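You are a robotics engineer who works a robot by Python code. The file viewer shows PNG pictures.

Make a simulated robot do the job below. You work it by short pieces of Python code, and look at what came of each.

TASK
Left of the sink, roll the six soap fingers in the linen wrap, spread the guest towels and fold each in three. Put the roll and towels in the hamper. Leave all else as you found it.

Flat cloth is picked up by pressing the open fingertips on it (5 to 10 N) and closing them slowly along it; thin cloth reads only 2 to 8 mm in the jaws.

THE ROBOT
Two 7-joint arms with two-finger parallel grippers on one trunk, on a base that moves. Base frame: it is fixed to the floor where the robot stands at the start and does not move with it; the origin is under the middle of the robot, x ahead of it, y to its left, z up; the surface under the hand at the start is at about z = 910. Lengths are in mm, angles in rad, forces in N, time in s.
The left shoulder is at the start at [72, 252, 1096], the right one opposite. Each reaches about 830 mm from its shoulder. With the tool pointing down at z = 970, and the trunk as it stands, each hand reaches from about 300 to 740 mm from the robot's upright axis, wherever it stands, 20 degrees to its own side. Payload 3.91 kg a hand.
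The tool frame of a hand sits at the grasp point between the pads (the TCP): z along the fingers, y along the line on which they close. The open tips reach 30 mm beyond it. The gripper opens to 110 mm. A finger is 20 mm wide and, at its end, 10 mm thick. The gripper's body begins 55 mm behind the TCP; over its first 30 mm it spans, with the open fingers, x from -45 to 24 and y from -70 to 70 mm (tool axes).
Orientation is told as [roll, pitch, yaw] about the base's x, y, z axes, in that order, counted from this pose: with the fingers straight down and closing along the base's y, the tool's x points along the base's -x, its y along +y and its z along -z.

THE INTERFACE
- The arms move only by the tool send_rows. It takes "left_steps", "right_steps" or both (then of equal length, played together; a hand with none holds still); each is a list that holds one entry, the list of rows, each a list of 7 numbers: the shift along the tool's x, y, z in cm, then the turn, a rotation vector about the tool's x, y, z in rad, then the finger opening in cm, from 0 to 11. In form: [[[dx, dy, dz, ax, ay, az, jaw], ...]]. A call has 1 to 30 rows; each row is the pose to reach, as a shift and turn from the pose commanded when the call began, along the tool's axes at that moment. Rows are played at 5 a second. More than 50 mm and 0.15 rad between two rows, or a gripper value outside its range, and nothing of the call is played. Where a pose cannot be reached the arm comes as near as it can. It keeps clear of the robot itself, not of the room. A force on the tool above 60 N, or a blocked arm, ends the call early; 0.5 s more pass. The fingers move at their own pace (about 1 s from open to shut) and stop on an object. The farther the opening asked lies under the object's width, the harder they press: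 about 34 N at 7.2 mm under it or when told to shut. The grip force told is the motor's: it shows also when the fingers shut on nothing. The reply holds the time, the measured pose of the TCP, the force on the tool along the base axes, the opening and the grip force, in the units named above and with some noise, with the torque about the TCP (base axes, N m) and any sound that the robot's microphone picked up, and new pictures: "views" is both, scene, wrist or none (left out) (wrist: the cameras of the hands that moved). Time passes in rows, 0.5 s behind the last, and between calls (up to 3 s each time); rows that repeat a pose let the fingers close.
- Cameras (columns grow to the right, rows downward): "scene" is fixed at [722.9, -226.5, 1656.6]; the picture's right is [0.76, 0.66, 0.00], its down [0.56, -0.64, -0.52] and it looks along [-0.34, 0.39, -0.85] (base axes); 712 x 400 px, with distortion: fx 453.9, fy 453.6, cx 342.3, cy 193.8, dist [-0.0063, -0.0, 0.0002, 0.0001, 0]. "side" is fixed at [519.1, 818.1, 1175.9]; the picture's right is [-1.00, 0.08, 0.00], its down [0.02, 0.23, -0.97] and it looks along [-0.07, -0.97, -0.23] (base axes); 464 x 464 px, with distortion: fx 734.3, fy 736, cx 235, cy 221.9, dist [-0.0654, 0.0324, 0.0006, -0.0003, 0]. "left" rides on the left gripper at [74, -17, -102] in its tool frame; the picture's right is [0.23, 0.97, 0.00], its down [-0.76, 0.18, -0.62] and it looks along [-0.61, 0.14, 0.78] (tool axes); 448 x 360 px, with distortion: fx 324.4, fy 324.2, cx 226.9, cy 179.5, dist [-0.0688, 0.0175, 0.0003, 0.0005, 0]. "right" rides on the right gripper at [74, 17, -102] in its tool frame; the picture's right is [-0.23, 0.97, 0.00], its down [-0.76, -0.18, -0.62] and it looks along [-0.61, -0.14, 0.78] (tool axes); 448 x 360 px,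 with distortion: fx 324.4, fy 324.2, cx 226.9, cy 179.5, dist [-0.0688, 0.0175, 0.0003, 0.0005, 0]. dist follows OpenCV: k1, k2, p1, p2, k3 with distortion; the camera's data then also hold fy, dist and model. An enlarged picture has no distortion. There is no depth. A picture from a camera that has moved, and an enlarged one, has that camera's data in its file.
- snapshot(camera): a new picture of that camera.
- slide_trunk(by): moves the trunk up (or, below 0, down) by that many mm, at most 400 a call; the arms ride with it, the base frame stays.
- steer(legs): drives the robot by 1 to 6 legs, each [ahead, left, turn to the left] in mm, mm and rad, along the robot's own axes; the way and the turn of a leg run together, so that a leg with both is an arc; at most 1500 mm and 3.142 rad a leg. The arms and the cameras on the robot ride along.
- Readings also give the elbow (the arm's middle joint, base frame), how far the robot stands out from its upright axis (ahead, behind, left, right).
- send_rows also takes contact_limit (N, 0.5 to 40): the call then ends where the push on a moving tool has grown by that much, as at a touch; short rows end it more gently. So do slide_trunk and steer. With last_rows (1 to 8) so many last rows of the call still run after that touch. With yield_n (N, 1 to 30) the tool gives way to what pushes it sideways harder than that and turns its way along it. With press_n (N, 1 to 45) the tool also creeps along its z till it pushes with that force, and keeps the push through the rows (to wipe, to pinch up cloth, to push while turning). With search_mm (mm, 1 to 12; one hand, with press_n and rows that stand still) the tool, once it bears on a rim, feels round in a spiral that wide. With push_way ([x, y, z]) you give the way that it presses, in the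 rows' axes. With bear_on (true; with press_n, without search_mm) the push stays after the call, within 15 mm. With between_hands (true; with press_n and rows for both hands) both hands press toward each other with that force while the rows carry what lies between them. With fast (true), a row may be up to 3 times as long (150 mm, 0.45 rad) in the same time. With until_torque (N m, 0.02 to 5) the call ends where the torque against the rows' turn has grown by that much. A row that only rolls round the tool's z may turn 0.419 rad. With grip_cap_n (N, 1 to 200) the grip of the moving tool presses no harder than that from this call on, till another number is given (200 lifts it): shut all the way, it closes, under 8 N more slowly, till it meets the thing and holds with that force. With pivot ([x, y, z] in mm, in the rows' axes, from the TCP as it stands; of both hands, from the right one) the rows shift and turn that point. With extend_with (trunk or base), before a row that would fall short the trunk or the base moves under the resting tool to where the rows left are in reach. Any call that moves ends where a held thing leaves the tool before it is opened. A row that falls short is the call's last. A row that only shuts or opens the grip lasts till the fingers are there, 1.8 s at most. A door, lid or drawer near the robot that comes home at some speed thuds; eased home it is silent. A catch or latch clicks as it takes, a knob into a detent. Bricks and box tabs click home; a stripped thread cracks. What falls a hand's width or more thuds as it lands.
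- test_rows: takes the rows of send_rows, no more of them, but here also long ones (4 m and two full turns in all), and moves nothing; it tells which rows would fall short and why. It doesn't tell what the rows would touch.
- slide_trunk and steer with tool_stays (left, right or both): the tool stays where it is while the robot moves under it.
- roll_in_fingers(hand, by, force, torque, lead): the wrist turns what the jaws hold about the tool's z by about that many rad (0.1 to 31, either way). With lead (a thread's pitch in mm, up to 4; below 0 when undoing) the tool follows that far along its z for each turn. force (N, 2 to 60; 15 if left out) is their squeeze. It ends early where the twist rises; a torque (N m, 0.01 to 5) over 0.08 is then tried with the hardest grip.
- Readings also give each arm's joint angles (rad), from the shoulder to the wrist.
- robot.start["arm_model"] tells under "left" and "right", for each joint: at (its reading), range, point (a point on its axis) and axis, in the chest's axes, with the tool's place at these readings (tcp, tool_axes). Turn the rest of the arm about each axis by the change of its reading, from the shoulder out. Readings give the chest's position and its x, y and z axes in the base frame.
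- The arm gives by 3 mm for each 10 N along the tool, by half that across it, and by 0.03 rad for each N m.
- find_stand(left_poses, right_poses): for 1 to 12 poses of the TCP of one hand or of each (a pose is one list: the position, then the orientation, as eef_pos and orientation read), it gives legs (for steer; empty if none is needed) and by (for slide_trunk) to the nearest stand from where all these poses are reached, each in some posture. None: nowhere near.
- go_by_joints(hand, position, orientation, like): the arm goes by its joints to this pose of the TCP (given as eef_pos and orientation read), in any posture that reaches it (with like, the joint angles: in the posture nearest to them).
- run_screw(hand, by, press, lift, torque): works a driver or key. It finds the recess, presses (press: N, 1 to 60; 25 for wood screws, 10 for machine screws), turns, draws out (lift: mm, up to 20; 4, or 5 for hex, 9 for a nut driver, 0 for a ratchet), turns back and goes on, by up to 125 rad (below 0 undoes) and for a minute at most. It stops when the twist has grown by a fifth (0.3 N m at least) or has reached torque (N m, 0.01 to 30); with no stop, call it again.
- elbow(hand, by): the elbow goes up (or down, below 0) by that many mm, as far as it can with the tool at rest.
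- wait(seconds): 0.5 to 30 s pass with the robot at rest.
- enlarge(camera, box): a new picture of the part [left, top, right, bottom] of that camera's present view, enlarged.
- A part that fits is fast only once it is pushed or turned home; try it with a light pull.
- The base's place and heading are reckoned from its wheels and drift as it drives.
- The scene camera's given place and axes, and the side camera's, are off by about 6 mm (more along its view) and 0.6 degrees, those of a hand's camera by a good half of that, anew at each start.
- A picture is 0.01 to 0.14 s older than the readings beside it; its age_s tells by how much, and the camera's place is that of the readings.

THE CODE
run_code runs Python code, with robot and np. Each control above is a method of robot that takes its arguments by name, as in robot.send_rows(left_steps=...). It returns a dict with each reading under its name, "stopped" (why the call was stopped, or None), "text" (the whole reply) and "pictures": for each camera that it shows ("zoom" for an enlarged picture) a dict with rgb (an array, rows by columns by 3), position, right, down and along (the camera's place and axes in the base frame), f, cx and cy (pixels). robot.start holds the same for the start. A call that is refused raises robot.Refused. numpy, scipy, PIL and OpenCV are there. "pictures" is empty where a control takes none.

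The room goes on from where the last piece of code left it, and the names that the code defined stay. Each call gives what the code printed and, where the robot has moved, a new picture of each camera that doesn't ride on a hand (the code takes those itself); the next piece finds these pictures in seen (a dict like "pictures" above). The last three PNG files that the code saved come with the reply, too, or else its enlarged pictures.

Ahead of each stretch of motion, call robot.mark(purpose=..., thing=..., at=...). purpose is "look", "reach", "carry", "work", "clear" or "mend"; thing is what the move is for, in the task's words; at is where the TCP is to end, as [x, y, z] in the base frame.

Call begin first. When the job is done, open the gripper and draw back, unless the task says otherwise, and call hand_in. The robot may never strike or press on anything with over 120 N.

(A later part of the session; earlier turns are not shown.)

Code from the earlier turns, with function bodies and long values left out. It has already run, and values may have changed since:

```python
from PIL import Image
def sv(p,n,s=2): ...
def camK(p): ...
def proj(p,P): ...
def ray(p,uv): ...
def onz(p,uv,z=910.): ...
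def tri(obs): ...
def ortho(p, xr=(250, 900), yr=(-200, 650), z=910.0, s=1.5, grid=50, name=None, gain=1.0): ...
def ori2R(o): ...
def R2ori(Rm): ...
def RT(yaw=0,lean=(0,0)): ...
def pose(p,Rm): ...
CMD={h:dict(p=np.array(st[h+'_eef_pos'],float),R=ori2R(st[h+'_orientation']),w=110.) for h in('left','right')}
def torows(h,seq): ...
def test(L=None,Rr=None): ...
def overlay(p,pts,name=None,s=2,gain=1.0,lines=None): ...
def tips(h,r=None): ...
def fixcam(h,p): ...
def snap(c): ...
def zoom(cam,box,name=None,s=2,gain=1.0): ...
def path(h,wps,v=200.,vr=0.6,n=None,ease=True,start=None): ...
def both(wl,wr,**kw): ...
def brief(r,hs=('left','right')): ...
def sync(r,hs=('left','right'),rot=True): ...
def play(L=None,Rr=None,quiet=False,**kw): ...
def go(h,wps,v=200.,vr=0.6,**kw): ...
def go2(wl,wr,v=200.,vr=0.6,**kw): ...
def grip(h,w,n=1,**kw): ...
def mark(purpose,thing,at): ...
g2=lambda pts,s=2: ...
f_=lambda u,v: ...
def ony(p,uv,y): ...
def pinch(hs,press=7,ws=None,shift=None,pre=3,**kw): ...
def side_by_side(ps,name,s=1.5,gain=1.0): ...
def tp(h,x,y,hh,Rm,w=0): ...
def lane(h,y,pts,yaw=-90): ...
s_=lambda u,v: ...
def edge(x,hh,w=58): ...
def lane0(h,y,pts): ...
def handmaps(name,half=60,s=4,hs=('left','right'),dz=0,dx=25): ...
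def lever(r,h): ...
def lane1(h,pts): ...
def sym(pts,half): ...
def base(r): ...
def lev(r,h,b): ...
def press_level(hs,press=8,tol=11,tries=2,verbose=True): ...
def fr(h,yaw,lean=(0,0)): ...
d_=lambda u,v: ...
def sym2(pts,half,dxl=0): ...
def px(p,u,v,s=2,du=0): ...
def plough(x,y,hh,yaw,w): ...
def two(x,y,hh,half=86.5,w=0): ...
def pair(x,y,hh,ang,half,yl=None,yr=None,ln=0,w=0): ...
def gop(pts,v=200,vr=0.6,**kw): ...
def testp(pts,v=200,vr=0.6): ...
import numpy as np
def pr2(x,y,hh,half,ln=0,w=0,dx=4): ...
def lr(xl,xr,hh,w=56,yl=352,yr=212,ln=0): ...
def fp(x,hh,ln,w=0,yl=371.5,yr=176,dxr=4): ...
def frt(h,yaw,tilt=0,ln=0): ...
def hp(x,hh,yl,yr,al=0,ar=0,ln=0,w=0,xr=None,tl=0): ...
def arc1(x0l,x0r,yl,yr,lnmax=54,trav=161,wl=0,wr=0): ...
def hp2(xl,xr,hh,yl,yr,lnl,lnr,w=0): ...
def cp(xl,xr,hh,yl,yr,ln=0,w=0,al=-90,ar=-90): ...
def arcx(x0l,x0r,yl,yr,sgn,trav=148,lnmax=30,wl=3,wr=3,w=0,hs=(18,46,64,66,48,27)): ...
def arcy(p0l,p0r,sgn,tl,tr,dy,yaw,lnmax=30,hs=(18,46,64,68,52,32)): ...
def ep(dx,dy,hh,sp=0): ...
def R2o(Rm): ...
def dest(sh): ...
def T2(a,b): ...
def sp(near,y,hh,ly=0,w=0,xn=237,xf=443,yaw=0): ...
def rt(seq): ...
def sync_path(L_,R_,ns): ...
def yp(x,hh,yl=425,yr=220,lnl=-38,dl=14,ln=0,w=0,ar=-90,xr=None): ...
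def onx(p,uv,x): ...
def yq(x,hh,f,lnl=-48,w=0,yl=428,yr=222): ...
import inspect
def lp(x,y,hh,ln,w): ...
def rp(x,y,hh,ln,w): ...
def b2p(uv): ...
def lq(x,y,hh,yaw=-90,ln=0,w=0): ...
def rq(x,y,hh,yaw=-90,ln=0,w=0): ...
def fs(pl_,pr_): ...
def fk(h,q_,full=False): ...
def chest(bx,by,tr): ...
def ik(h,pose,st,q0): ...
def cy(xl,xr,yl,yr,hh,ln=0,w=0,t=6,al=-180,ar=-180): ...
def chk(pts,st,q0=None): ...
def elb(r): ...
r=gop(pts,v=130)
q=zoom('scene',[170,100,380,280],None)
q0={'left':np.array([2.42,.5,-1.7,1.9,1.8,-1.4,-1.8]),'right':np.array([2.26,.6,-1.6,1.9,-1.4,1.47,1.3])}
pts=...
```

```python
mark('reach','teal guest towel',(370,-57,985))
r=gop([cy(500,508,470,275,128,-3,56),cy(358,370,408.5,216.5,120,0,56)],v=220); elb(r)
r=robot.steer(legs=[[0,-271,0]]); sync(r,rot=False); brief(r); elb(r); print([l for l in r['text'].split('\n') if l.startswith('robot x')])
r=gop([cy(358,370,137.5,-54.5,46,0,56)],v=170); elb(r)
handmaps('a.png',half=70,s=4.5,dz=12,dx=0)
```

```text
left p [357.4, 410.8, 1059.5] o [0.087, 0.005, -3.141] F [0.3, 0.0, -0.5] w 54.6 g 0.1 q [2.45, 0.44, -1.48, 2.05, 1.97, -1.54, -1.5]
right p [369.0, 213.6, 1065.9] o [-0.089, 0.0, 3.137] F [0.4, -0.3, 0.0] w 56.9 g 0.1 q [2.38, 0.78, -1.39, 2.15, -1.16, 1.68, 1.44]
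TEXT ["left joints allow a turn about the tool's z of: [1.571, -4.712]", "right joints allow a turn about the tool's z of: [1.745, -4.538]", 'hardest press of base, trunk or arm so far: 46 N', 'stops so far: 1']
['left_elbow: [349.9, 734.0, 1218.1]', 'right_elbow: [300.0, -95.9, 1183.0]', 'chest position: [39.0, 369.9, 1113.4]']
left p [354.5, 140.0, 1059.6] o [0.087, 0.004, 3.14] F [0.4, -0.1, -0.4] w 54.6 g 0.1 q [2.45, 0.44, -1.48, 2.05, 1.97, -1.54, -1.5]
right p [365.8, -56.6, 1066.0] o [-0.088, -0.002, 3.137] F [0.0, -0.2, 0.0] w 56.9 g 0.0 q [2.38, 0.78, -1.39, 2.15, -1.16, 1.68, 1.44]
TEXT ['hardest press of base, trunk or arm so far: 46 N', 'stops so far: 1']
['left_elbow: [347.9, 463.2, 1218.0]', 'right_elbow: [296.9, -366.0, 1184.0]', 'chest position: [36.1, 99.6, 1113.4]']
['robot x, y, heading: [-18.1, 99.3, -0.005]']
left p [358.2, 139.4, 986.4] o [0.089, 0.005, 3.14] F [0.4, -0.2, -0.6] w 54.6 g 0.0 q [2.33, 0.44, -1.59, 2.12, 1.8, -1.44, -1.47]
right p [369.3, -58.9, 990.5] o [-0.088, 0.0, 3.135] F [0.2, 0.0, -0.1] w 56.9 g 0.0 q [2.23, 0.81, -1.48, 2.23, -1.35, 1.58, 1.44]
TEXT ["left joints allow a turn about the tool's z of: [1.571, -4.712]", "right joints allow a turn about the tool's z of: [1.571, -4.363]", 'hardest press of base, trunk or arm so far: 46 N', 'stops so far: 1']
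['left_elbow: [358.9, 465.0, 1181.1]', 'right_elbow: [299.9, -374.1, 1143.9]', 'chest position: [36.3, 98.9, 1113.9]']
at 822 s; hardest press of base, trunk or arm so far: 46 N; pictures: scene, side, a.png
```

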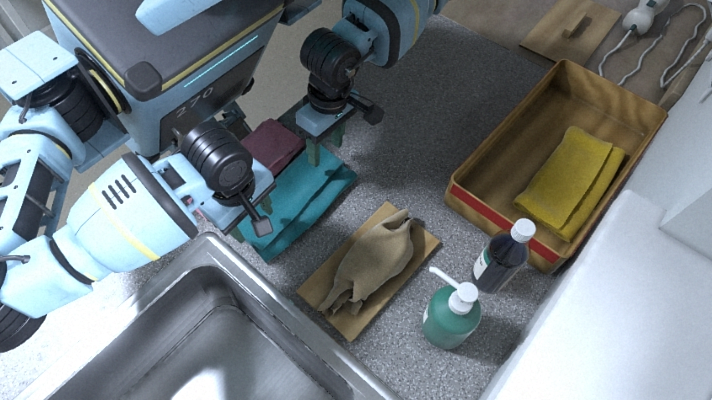

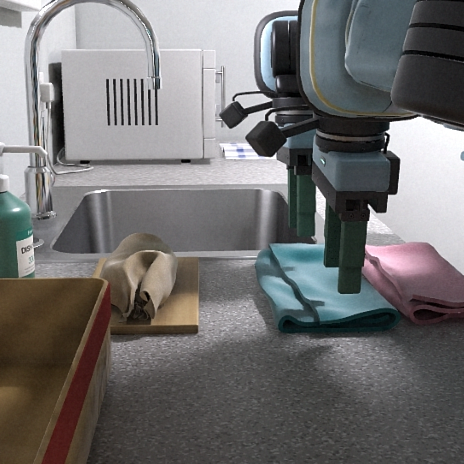

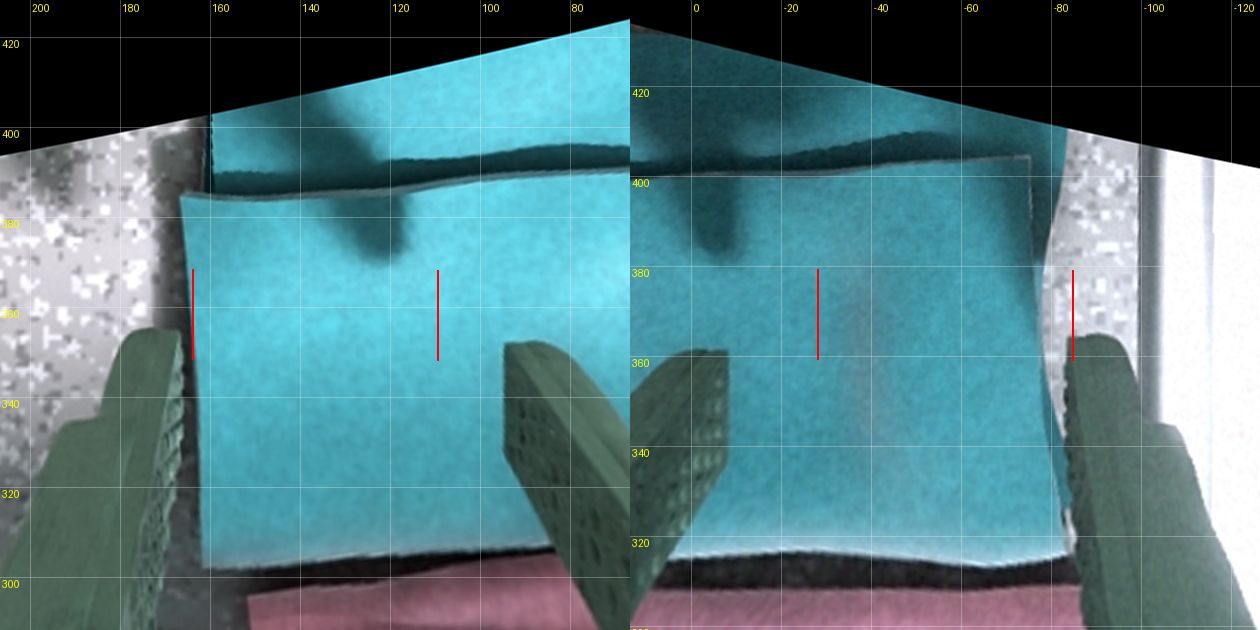

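```python
r=gop([cy(357,368,141.5,-51.5,13,0,56)],v=90)
r=pinch(['left','right'],press=6,cap=20,shift={'left':(0,-20,0),'right':(0,20,0)})
sync(r,rot=False)
tl_=tips('left').mean(0); tr_=tips('right').mean(0); print(tl_,tr_)
pr=snap('right'); pl=snap('left')
W=Image.new('RGB',(896*2,720))
W.paste(Image.fromarray(pl['rgb']).resize((896,720),Image.LANCZOS),(0,0)); W.paste(Image.fromarray(pr['rgb']).resize((896,720),Image.LANCZOS),(896,0)); W.save('b.png')
```

```text
left p [357.2, 143.3, 953.4] o [0.089, 0.005, 3.138] F [0.3, -0.2, -0.5] w 54.6 g 0.1 q [2.27, 0.45, -1.63, 2.15, 1.71, -1.41, -1.46]
right p [367.3, -55.6, 957.3] o [-0.085, 0.0, 3.135] F [0.0, -0.2, 0.2] w 56.9 g 0.0 q [2.17, 0.8, -1.52, 2.26, -1.44, 1.54, 1.46]
TEXT ["left joints allow a turn about the tool's z of: [1.571, -4.712]", "right joints allow a turn about the tool's z of: [1.571, -4.363]", 'hardest press of base, trunk or arm so far: 46 N', 'stops so far: 1']
left p [356.9, 122.2, 945.9] o [0.086, 0.007, -3.14] F [0.0, 2.0, 6.8] w 13.5 g 18.7 q [2.26, 0.38, -1.64, 2.1, 1.69, -1.4, -1.42]
right p [367.5, -35.5, 951.3] o [-0.086, -0.003, 3.131] F [0.0, -2.1, 5.3] w 12.5 g 17.7 q [2.15, 0.74, -1.52, 2.24, -1.46, 1.53, 1.51]
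TEXT ["left joints allow a turn about the tool's z of: [1.571, -4.712]", "right joints allow a turn about the tool's z of: [1.396, -4.538]", 'hardest press of base, trunk or arm so far: 46 N', 'stops so far: 1']
[357.11 119.62 916.01] [367.44 -32.92 921.41]
at 826 s; hardest press of base, trunk or arm so far: 46 N; pictures: scene, side, b.png
```

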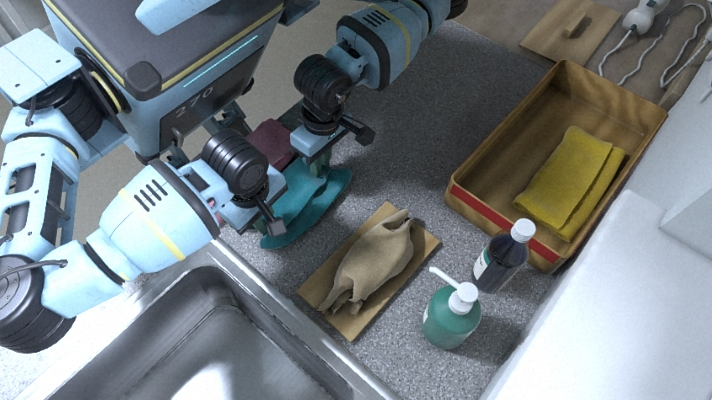

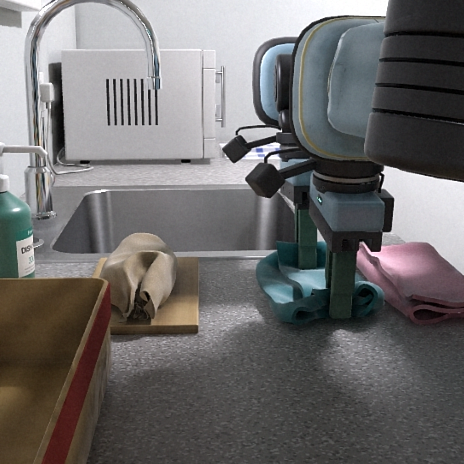

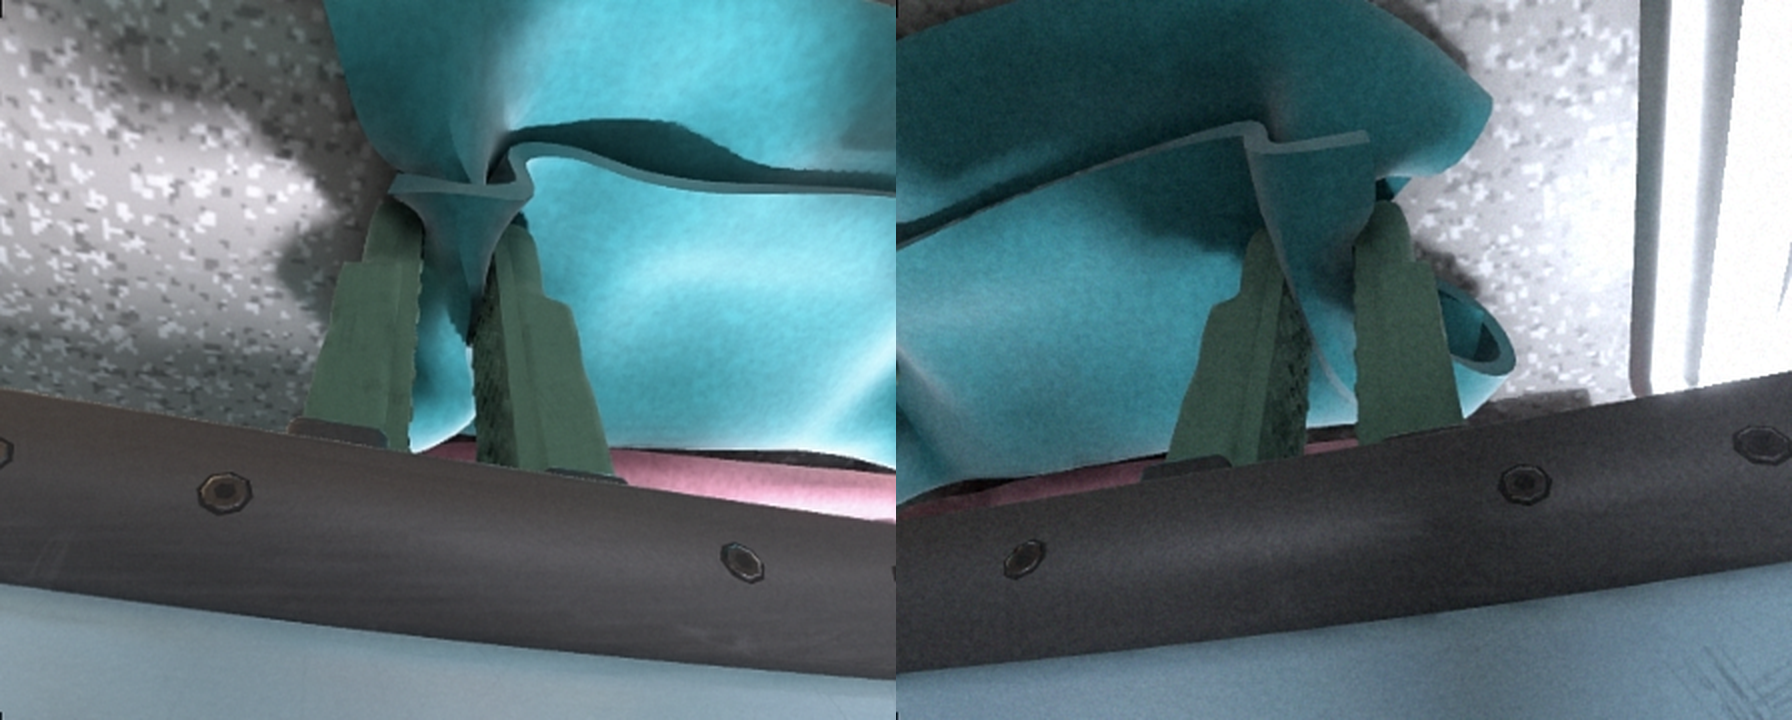

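```python
mark('carry','teal guest towel',(739,335,980))
r=gop([cy(359,369,121,-33,45),cy(378,388,150,-4,122),cy(432,441,208,54,152,-4)],v=150); elb(r)
assert r['left_width']>6 and r['right_width']>6
z=zoom('side',[150,110,464,424],'c.png',s=1.4)
```

```text
left p [429.7, 210.9, 1089.4] o [0.085, 0.075, 3.138] F [0.4, -0.2, -0.6] w 12.0 g 18.9 q [2.43, 0.61, -1.44, 1.91, 1.9, -1.67, -1.79]
right p [439.9, 52.1, 1093.0] o [-0.091, 0.068, 3.133] F [0.0, -0.1, -0.2] w 12.1 g 19.2 q [2.39, 0.39, -1.4, 1.76, -1.29, 1.7, 1.42]
TEXT ["left joints allow a turn about the tool's z of: [1.222, -4.887]", "right joints allow a turn about the tool's z of: [1.745, -4.363]", 'hardest press of base, trunk or arm so far: 46 N', 'stops so far: 1']
['left_elbow: [328.1, 513.9, 1204.9]', 'right_elbow: [354.9, -254.3, 1204.0]', 'chest position: [36.2, 98.9, 1113.2]']
at 828 s; hardest press of base, trunk or arm so far: 46 N; pictures: scene, side, c.png
```

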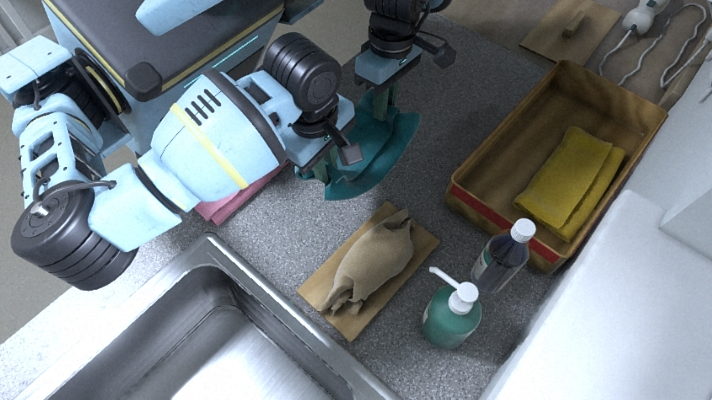

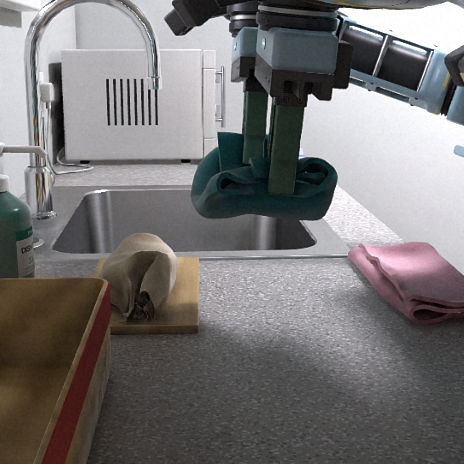

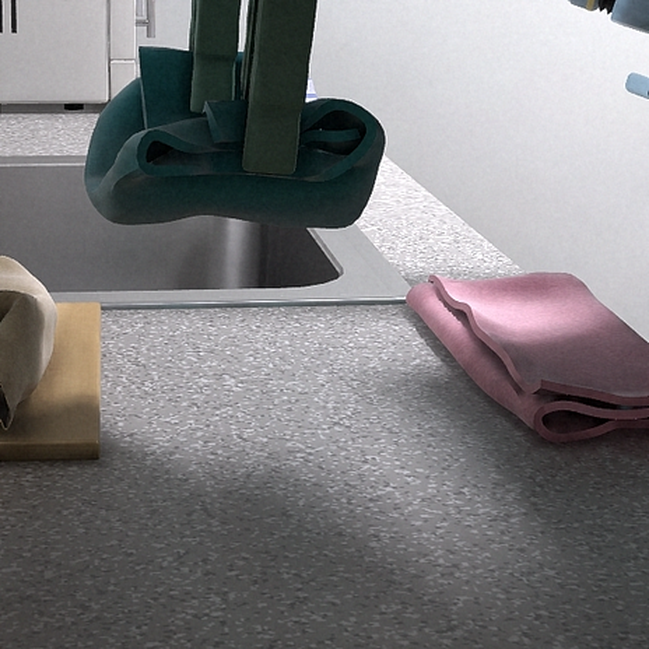

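```python
r=robot.steer(legs=[[3,272,0.004]]); sync(r,rot=False); brief(r); elb(r); print([l for l in r['text'].split('\n') if l.startswith('robot x')])
assert not r['stopped'] and r['left_width']>6 and r['right_width']>6
PL2=[cy(600,609,492,336,156,-13),cy(690,699,495,339,132,-21),cy(728,737,495,339,84,-22)]
print(testp(PL2+[cy(733,742,496,338,34,-22)],v=150))
r=gop(PL2,v=160); elb(r)
q=zoom('scene',[480,80,680,260],'a.png',s=1.5,gain=1.5)
q=zoom('scene',[430,40,690,290],None)
ortho(q,xr=(560,850),yr=(220,660),z=975,s=2.4,grid=20,gain=1.4,name='b.png')
```

```text
left p [433.5, 484.3, 1089.3] o [0.085, 0.075, 3.142] F [0.3, -0.5, -0.6] w 12.0 g 18.4 q [2.43, 0.6, -1.44, 1.91, 1.9, -1.67, -1.79]
right p [444.2, 325.6, 1092.5] o [-0.091, 0.067, 3.135] F [0.2, 0.2, -0.2] w 12.1 g 19.2 q [2.39, 0.39, -1.4, 1.76, -1.29, 1.7, 1.42]
TEXT ['hardest press of base, trunk or arm so far: 46 N', 'stops so far: 1']
['left_elbow: [331.0, 788.0, 1205.0]', 'right_elbow: [359.1, 19.1, 1203.9]', 'chest position: [40.3, 371.4, 1113.1]']
['robot x, y, heading: [-15.1, 374.1, -0.005]']
(14, 'every row is in reach')
left p [717.0, 497.6, 1023.3] o [0.093, 0.387, -3.134] F [0.2, -0.3, -0.9] w 12.0 g 17.7 q [2.24, 0.24, -1.55, 0.88, 1.49, -1.35, -2.5]
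right p [725.9, 334.8, 1025.8] o [-0.094, 0.382, 3.122] F [0.2, 0.1, -0.6] w 12.0 g 19.2 q [2.24, -0.1, -1.52, 0.45, -1.66, 1.35, 0.56]
TEXT ["left joints allow a turn about the tool's z of: [0.524, -5.411]", "right joints allow a turn about the tool's z of: [2.443, -3.491]", 'hardest press of base, trunk or arm so far: 46 N', 'stops so far: 1']
['left_elbow: [384.9, 675.0, 1153.1]', 'right_elbow: [381.0, 184.0, 1154.0]', 'chest position: [40.7, 372.0, 1112.0]']
at 834 s; hardest press of base, trunk or arm so far: 46 N; pictures: scene, side, a.png, b.png
```

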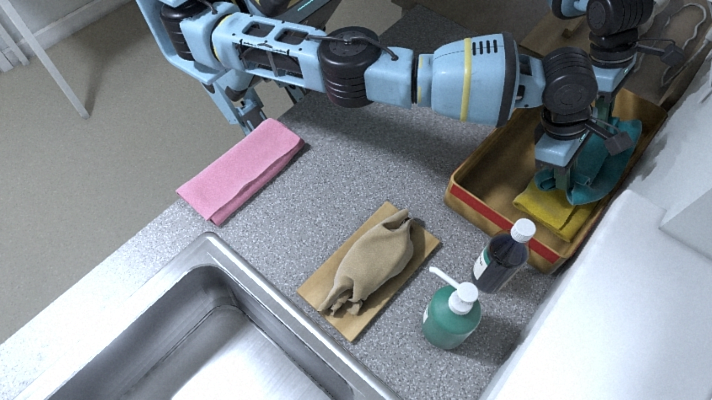

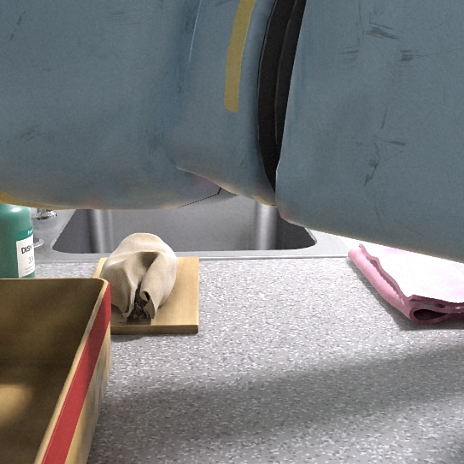

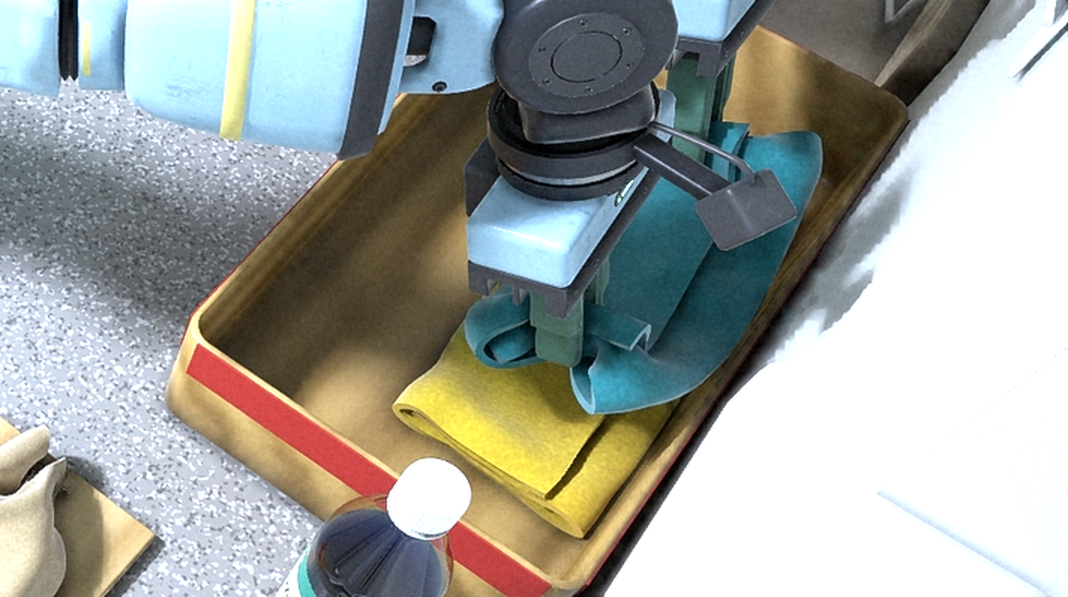

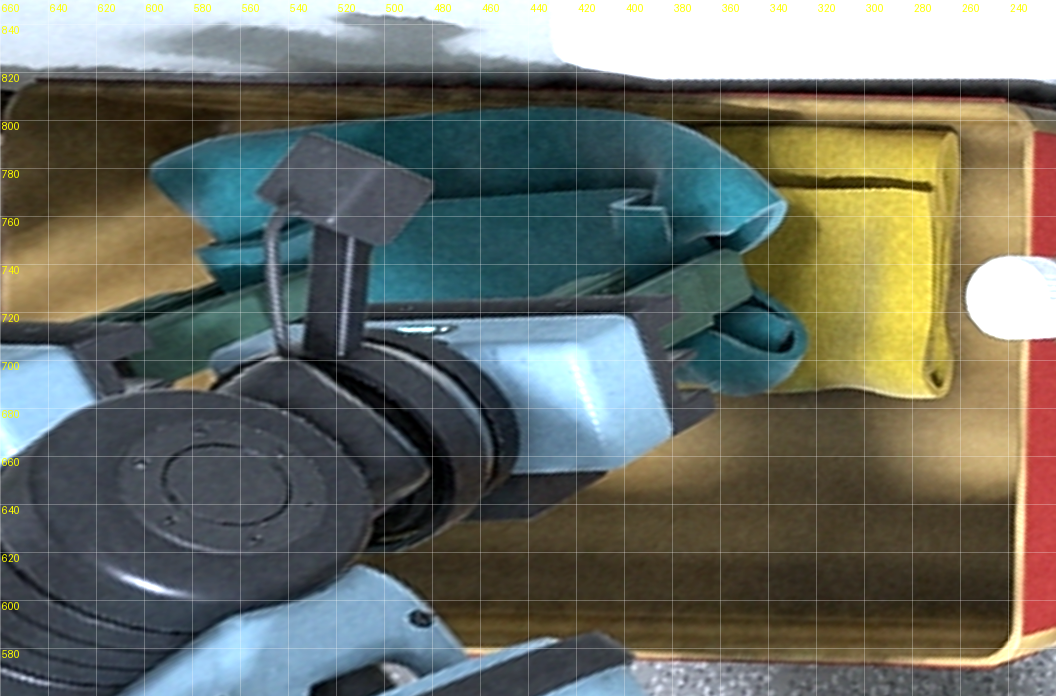

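```python
r=gop([cy(723,731,496,338,64,-22),cy(726,733,499,335,42,-22),cy(727,734,500,334,34,-22)],v=70); elb(r)
q=zoom('scene',[480,80,680,260],'a.png',s=1.5,gain=1.5)
print(tips('left').mean(0),tips('right').mean(0))
```

```text
left p [715.9, 502.6, 972.8] o [0.095, 0.387, -3.133] F [0.5, -1.5, -0.5] w 12.1 g 18.0 q [2.17, 0.28, -1.59, 0.95, 1.46, -1.26, -2.46]
right p [722.3, 330.7, 975.8] o [-0.098, 0.382, 3.122] F [0.3, 1.2, 0.0] w 12.0 g 19.2 q [2.16, -0.01, -1.56, 0.63, -1.7, 1.28, 0.66]
TEXT ["left joints allow a turn about the tool's z of: [0.524, -5.411]", "right joints allow a turn about the tool's z of: [2.269, -3.665]", 'hardest press of base, trunk or arm so far: 46 N', 'stops so far: 1']
['left_elbow: [386.1, 686.9, 1130.9]', 'right_elbow: [389.0, 154.0, 1129.1]', 'chest position: [40.4, 372.4, 1113.6]']
[727.2  499.85 945.14] [733.49 333.42 948.1 ]
at 836 s; hardest press of base, trunk or arm so far: 46 N; pictures: scene, side, a.png
```

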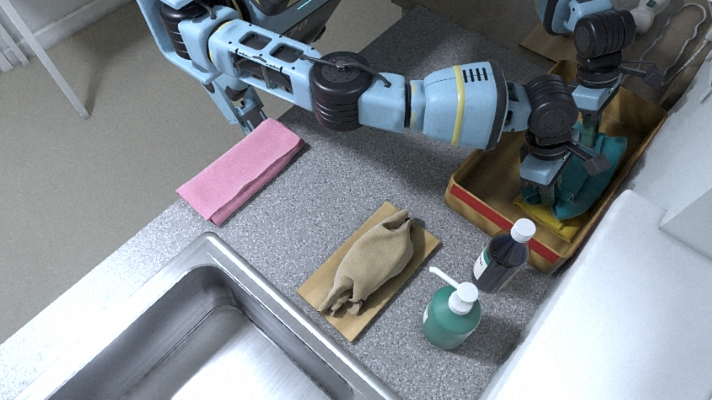

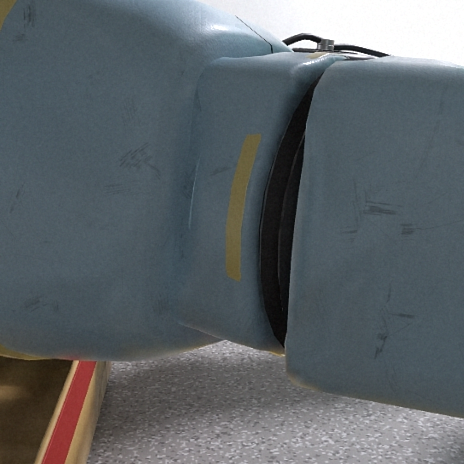

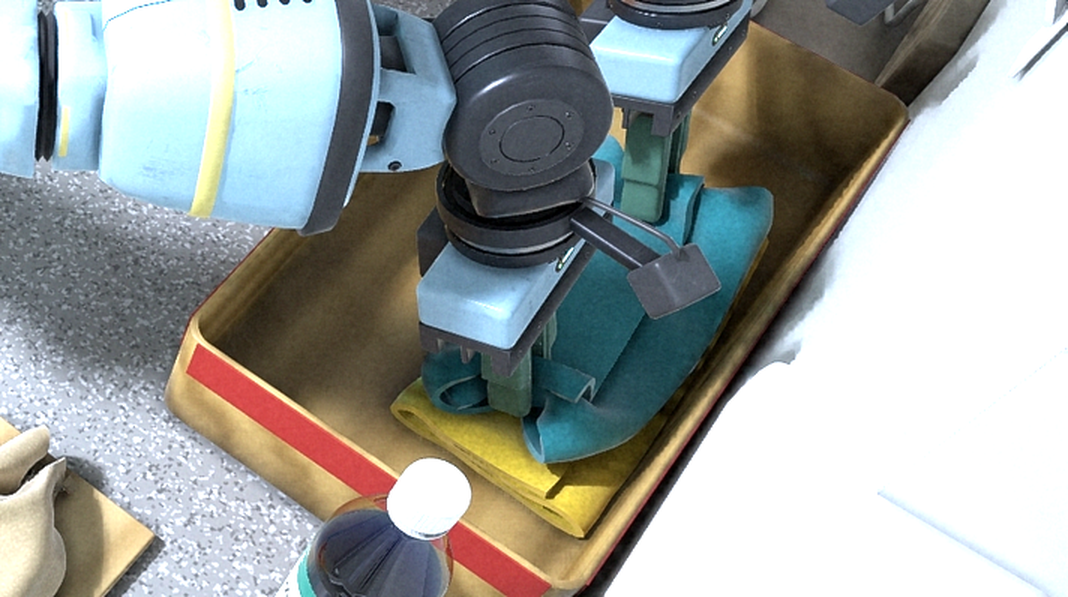

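```python
mark('clear','teal guest towel',(610,316,1070))
pts=[cy(728,735,501,333,32,-22,0),cy(728,735,520,314,33,-22,52),cy(724,731,524,310,78,-22,56),cy(698,705,521,312,112,-19,56),cy(610,616,515,316,128,-9,56)]
r=gop(pts,v=130); elb(r)
q=zoom('scene',[480,80,680,260],'a.png',s=1.5,gain=1.5)
q=zoom('scene',[430,40,690,290],None)
ortho(q,xr=(560,850),yr=(220,660),z=945,s=2.4,grid=20,gain=1.4,name='b.png')
```

```text
left p [604.5, 517.9, 1068.4] o [0.087, 0.161, -3.138] F [0.2, 0.1, -0.5] w 54.1 g 0.1 q [2.34, 0.46, -1.51, 1.3, 1.68, -1.62, -2.28]
right p [610.5, 313.2, 1072.1] o [-0.093, 0.157, 3.131] F [0.2, -0.3, -0.2] w 57.0 g 0.0 q [2.33, 0.22, -1.48, 1.12, -1.49, 1.63, 0.92]
TEXT ["left joints allow a turn about the tool's z of: [0.698, -5.236]", "right joints allow a turn about the tool's z of: [2.094, -3.84]", 'hardest press of base, trunk or arm so far: 46 N', 'stops so far: 1']
['left_elbow: [359.8, 744.1, 1182.0]', 'right_elbow: [377.9, 74.9, 1184.1]', 'chest position: [40.7, 372.4, 1112.6]']
at 838 s; hardest press of base, trunk or arm so far: 46 N; pictures: scene, side, a.png, b.png
```

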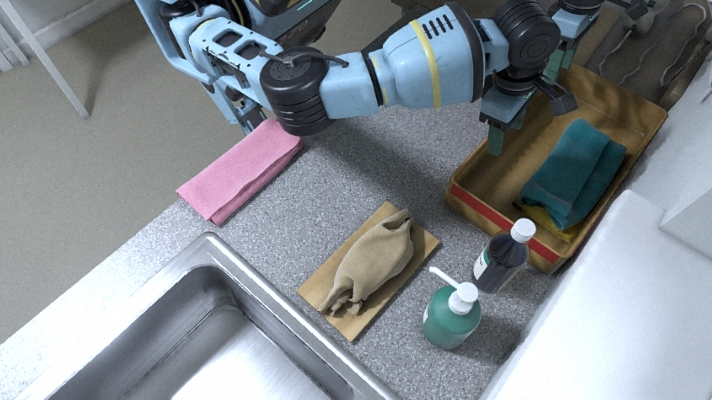

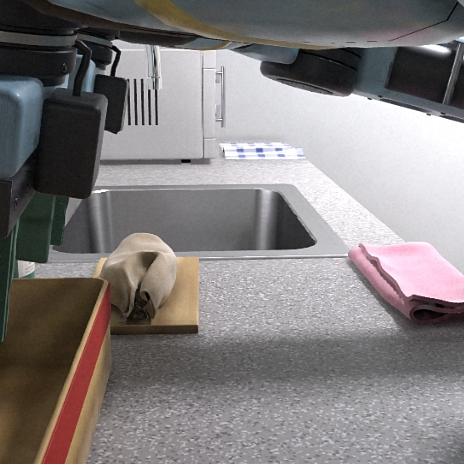

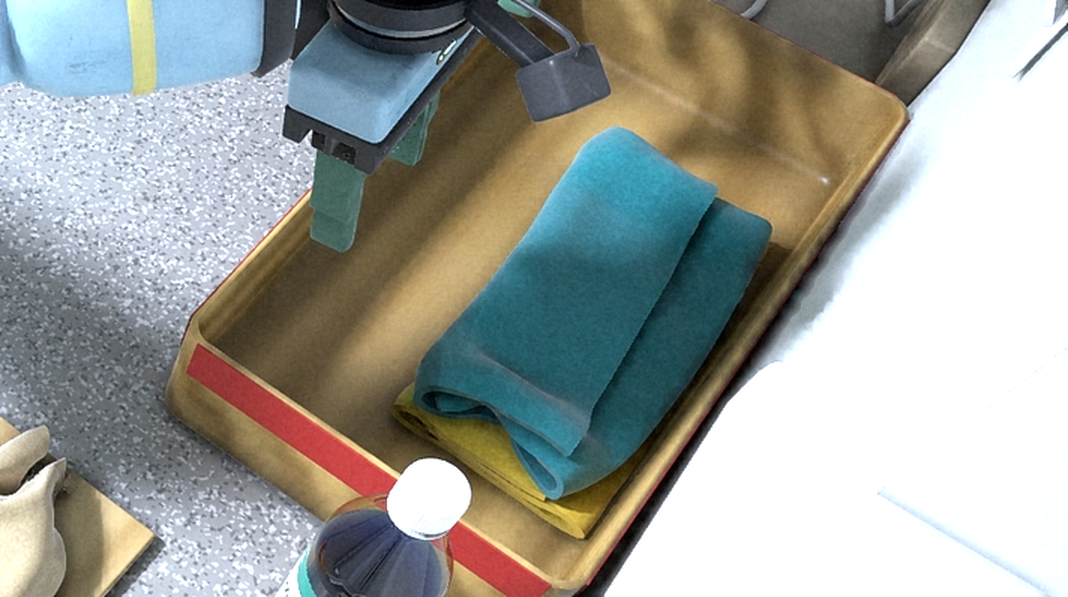

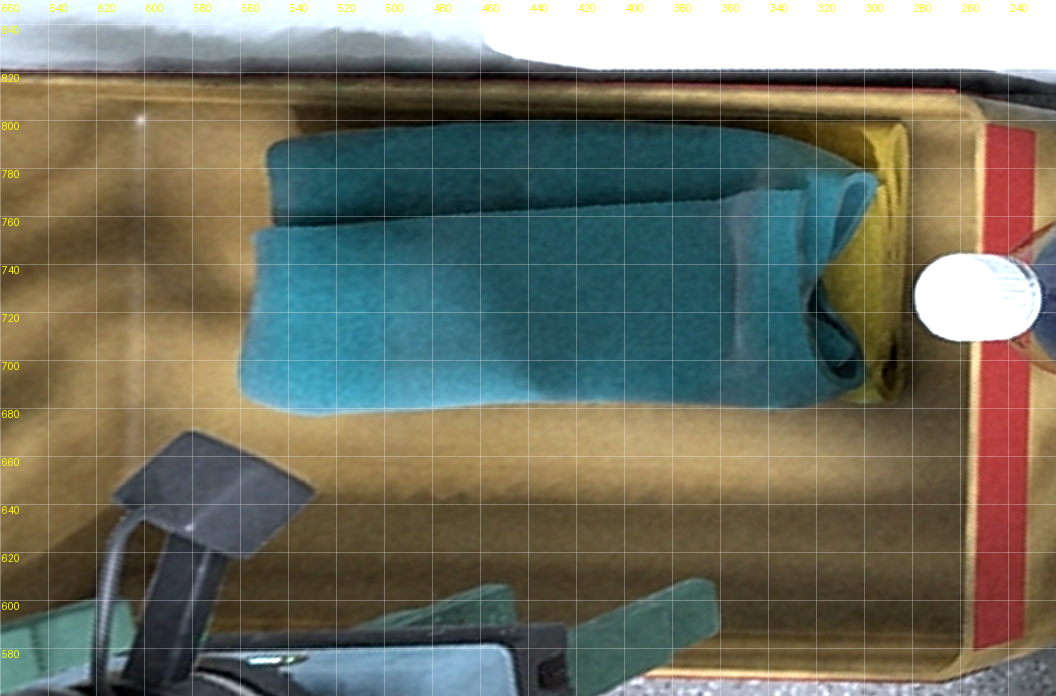

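```python
q=zoom('scene',[510,175,590,245],'a.png',s=1.6,gain=2.0)
```

```text
at 838 s; hardest press of base, trunk or arm so far: 46 N; pictures: a.png
```

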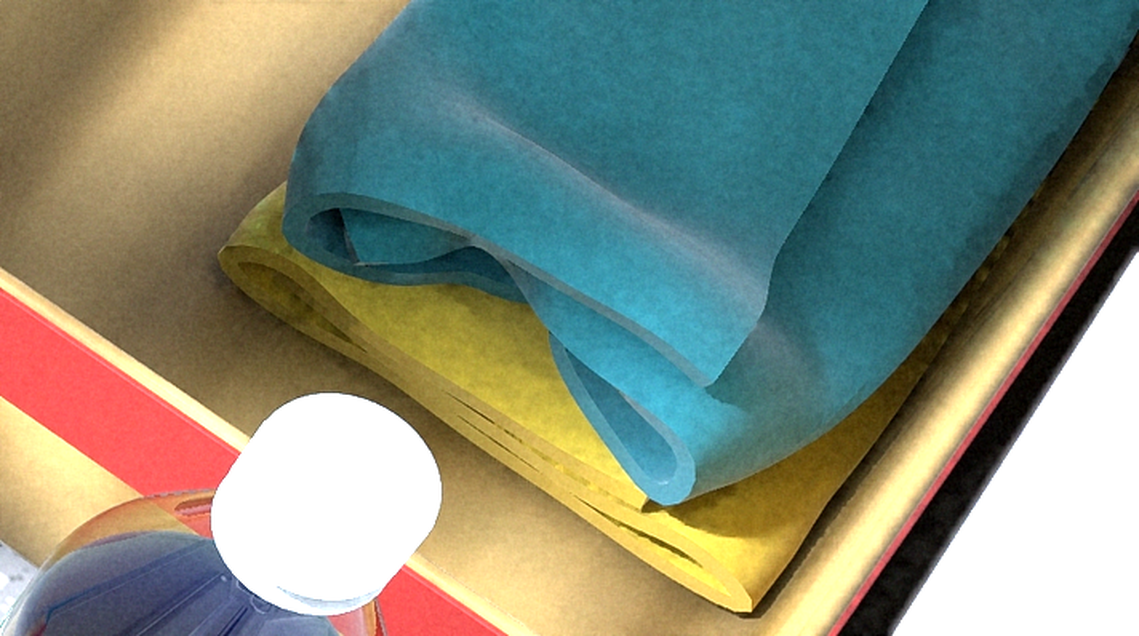

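```python
def ry(x,y,hh,ln=-22,w=0,t=6): return tp('right',x,y,hh,fr('right',-180,(ln,-t)),w)
mark('mend','teal guest towel',(733,335,1015))
r=go('right',[ry(690,326,112,-19,50),ry(728,334,84,-22,46)],v=140); elb(r)
pr=snap('right'); Image.fromarray(pr['rgb']).resize((896,720),Image.LANCZOS).save('b.png')
q6=zoom('right',[100,0,400,240],'c.png',s=1.6,gain=1.8)
q=zoom('scene',[510,175,590,245],'a.png',s=1.2,gain=2.0)
print(tips('right'))
```

```text
right p [716.3, 330.8, 1024.9] o [-0.091, 0.382, 3.124] F [0.2, -0.4, -0.4] w 47.0 g 0.0 q [2.24, -0.02, -1.54, 0.63, -1.67, 1.36, 0.66]
TEXT ["right joints allow a turn about the tool's z of: [2.269, -3.665]", 'hardest press of base, trunk or arm so far: 46 N', 'stops so far: 1']
['left_elbow: [359.8, 744.1, 1182.0]', 'right_elbow: [386.0, 155.0, 1155.2]', 'chest position: [40.7, 372.6, 1112.6]']
[[ 737.15  309.75  998.92]
 [ 736.38  356.58 1002.89]
 [ 718.59  310.08  991.47]
 [ 717.82  356.91  995.43]]
at 840 s; hardest press of base, trunk or arm so far: 46 N; pictures: scene, side, b.png, c.png, a.png
```

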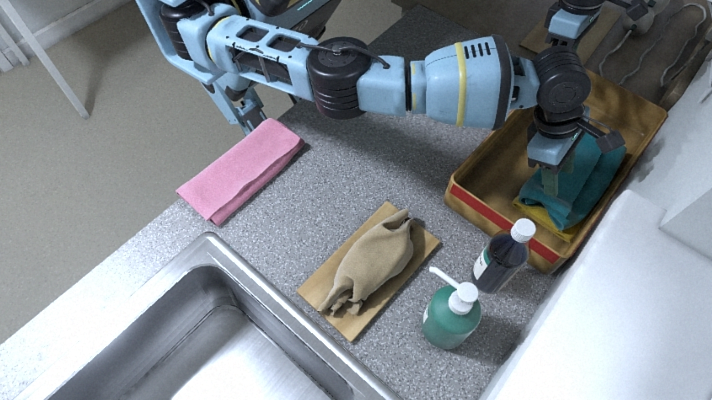

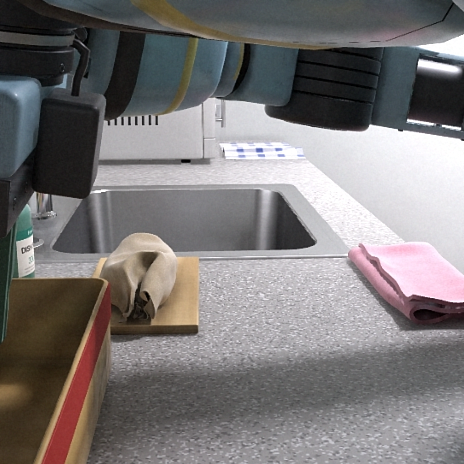

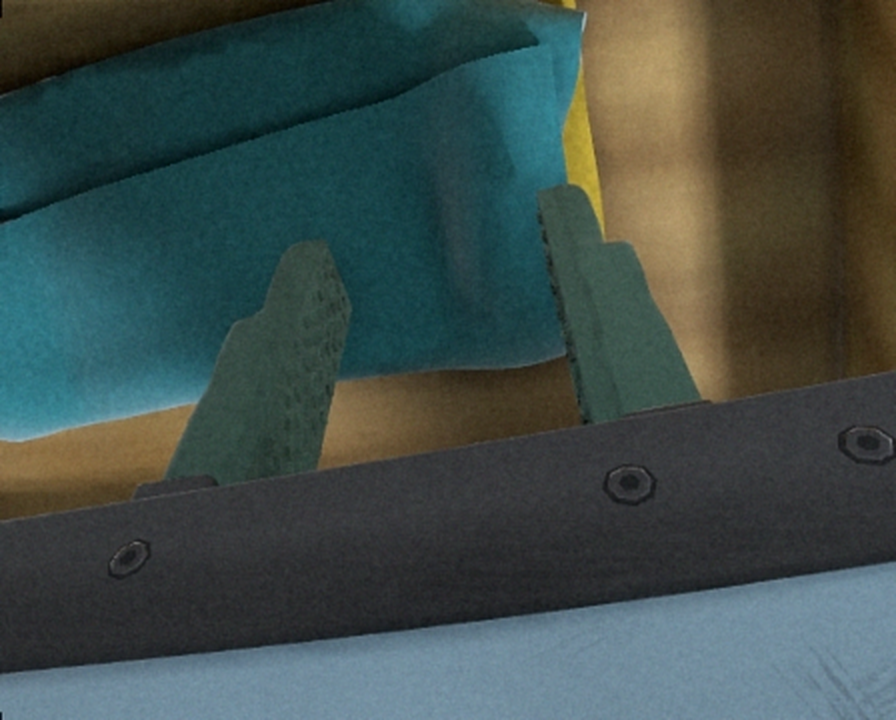

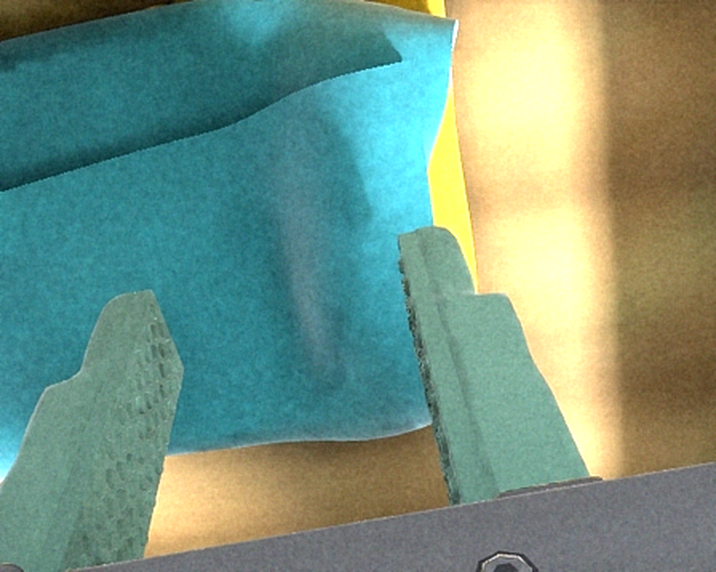

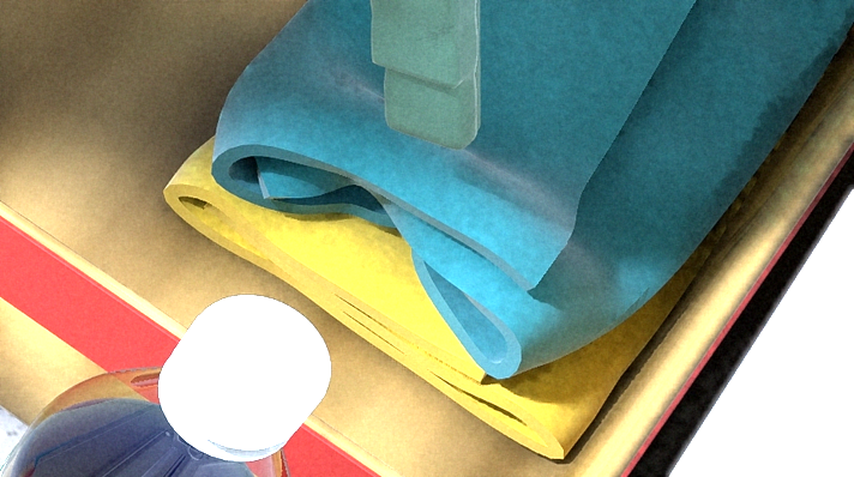

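```python
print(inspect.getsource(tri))
for a,b in [((535,297),(400,62)),((505,374),(456,22)),((575,232),(265,110))]:
    print(tri(q,np.array(a)/1.2,q6,np.array(b)/1.6))
for z in (945,955,965): print(z,onz(q6,np.array([(300,230),(432,200),(465,200),(330,380)])/1.6,z).round(0).tolist())
```

```text
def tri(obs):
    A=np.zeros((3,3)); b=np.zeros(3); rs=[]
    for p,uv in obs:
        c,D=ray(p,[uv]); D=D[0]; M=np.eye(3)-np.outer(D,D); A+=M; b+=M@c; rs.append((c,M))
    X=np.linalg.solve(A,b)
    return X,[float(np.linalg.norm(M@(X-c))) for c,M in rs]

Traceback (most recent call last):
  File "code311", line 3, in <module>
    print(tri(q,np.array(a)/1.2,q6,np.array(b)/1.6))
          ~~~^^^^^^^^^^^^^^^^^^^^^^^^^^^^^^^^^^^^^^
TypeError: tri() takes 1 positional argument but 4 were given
at 840 s; hardest press of base, trunk or arm so far: 46 N; pictures: none, as the robot has not moved
```

```python
for a,b in [((535,297),(400,62)),((505,374),(456,22)),((575,232),(265,110))]:
    print(tri([(q,np.array(a)/1.2),(q6,np.array(b)/1.6)]))
for z in (945,955,965): print(z,onz(q6,np.array([(300,230),(432,200),(465,200),(330,380)])/1.6,z).round(0).tolist())
```

```text
(array([770.7 , 305.87, 967.7 ]), [0.25522024496674434, 0.2552202449665694])
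(array([777.29, 292.53, 952.17]), [0.7686202022927714, 0.7686202022926751])
(array([769.84, 338.73, 956.78]), [0.8978605653303191, 0.8978605653304494])
945 [[740.0, 338.0, 945.0], [741.0, 304.0, 945.0], [739.0, 296.0, 945.0], [699.0, 338.0, 945.0]]
955 [[740.0, 336.0, 955.0], [741.0, 303.0, 955.0], [740.0, 296.0, 955.0], [702.0, 336.0, 955.0]]
965 [[741.0, 334.0, 965.0], [741.0, 303.0, 965.0], [740.0, 296.0, 965.0], [704.0, 334.0, 965.0]]
at 840 s; hardest press of base, trunk or arm so far: 46 N; pictures: none, as the robot has not moved
```

```python
r=go('right',[ry(729,322,58,-22,46),ry(730,322,37,-22,46)],v=90)
c=CMD['right']
S=[ry(730,322+13*i/6,37,-22,46*(1-i/6)) for i in range(1,7)]; S+=[S[-1]]*2
r=play(Rr=S,grip_cap_n=20)
q=zoom('scene',[510,175,590,245],'a.png',s=1.2,gain=2.0)
pr=snap('right'); Image.fromarray(pr['rgb']).resize((896,720),Image.LANCZOS).save('b.png')
```

```text
right p [717.7, 318.2, 978.7] o [-0.091, 0.384, 3.122] F [0.4, -0.4, -0.3] w 47.0 g 0.1 q [2.17, 0.05, -1.57, 0.74, -1.7, 1.29, 0.7]
TEXT ["right joints allow a turn about the tool's z of: [2.269, -3.665]", 'hardest press of base, trunk or arm so far: 46 N', 'stops so far: 1']
right p [718.5, 331.2, 978.6] o [-0.096, 0.379, 3.121] F [0.1, -0.6, -0.2] w 9.3 g 20.0 q [2.17, 0.0, -1.56, 0.67, -1.69, 1.29, 0.69]
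TEXT ["right joints allow a turn about the tool's z of: [2.269, -3.665]", 'hardest press of base, trunk or arm so far: 46 N', 'stops so far: 1']
at 843 s; hardest press of base, trunk or arm so far: 46 N; pictures: scene, side, a.png, b.png
```

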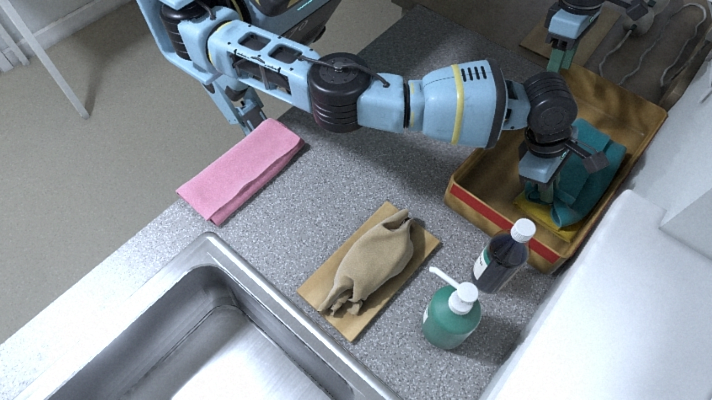

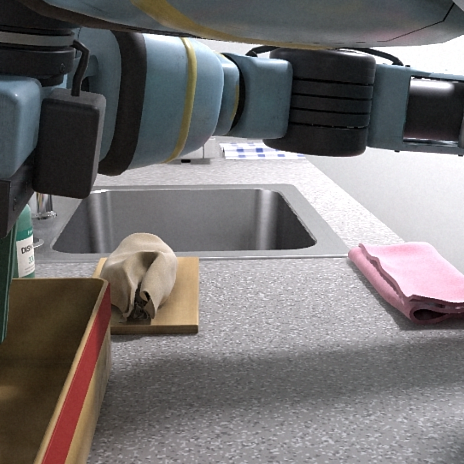

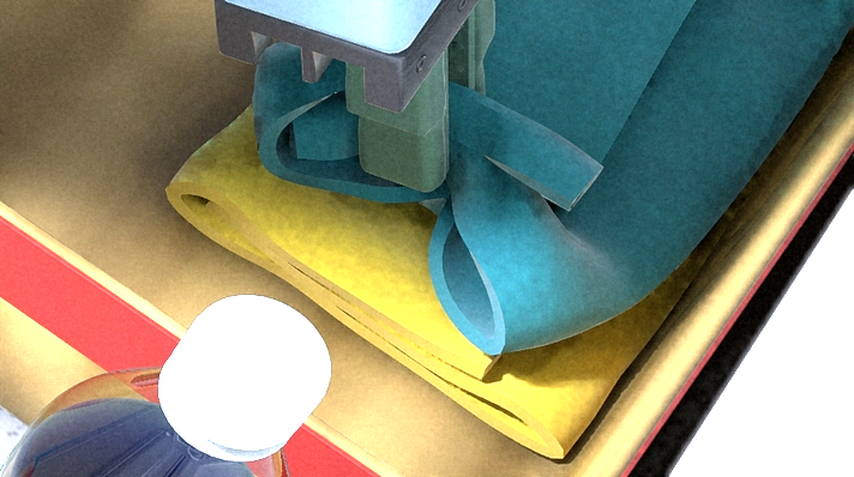

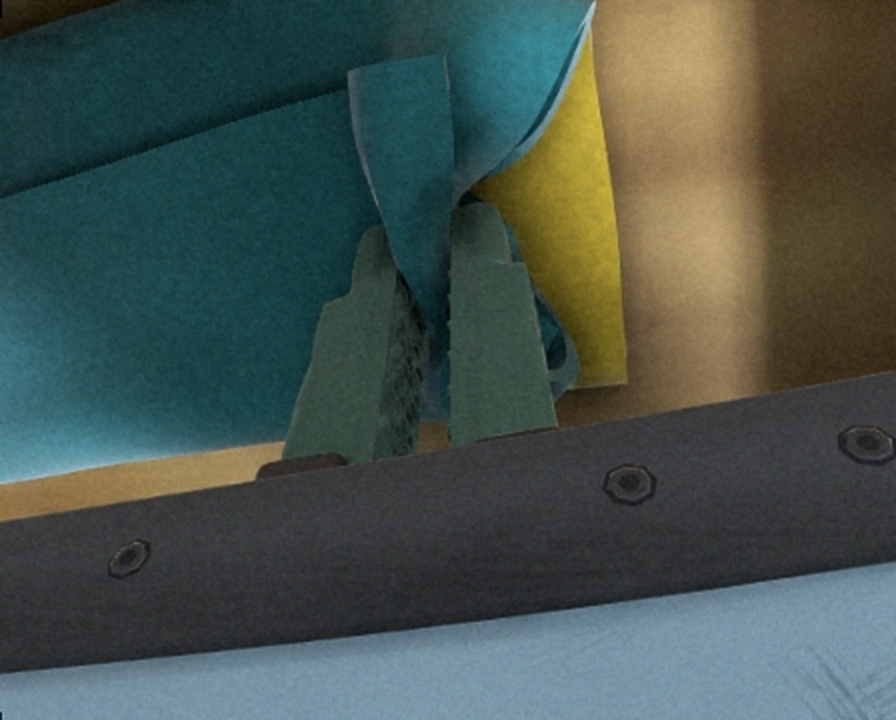

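```python
r=go('right',[ry(730,331,72,-22,0)],v=70)
q=zoom('scene',[510,170,590,245],'a.png',s=1.2,gain=2.0)
```

```text
right p [718.4, 327.7, 1013.2] o [-0.096, 0.377, 3.122] F [0.4, -0.2, -0.6] w 9.3 g 19.6 q [2.22, -0.0, -1.54, 0.64, -1.67, 1.34, 0.65]
TEXT ["right joints allow a turn about the tool's z of: [2.269, -3.665]", 'hardest press of base, trunk or arm so far: 46 N', 'stops so far: 1']
at 844 s; hardest press of base, trunk or arm so far: 46 N; pictures: scene, side, a.png
```

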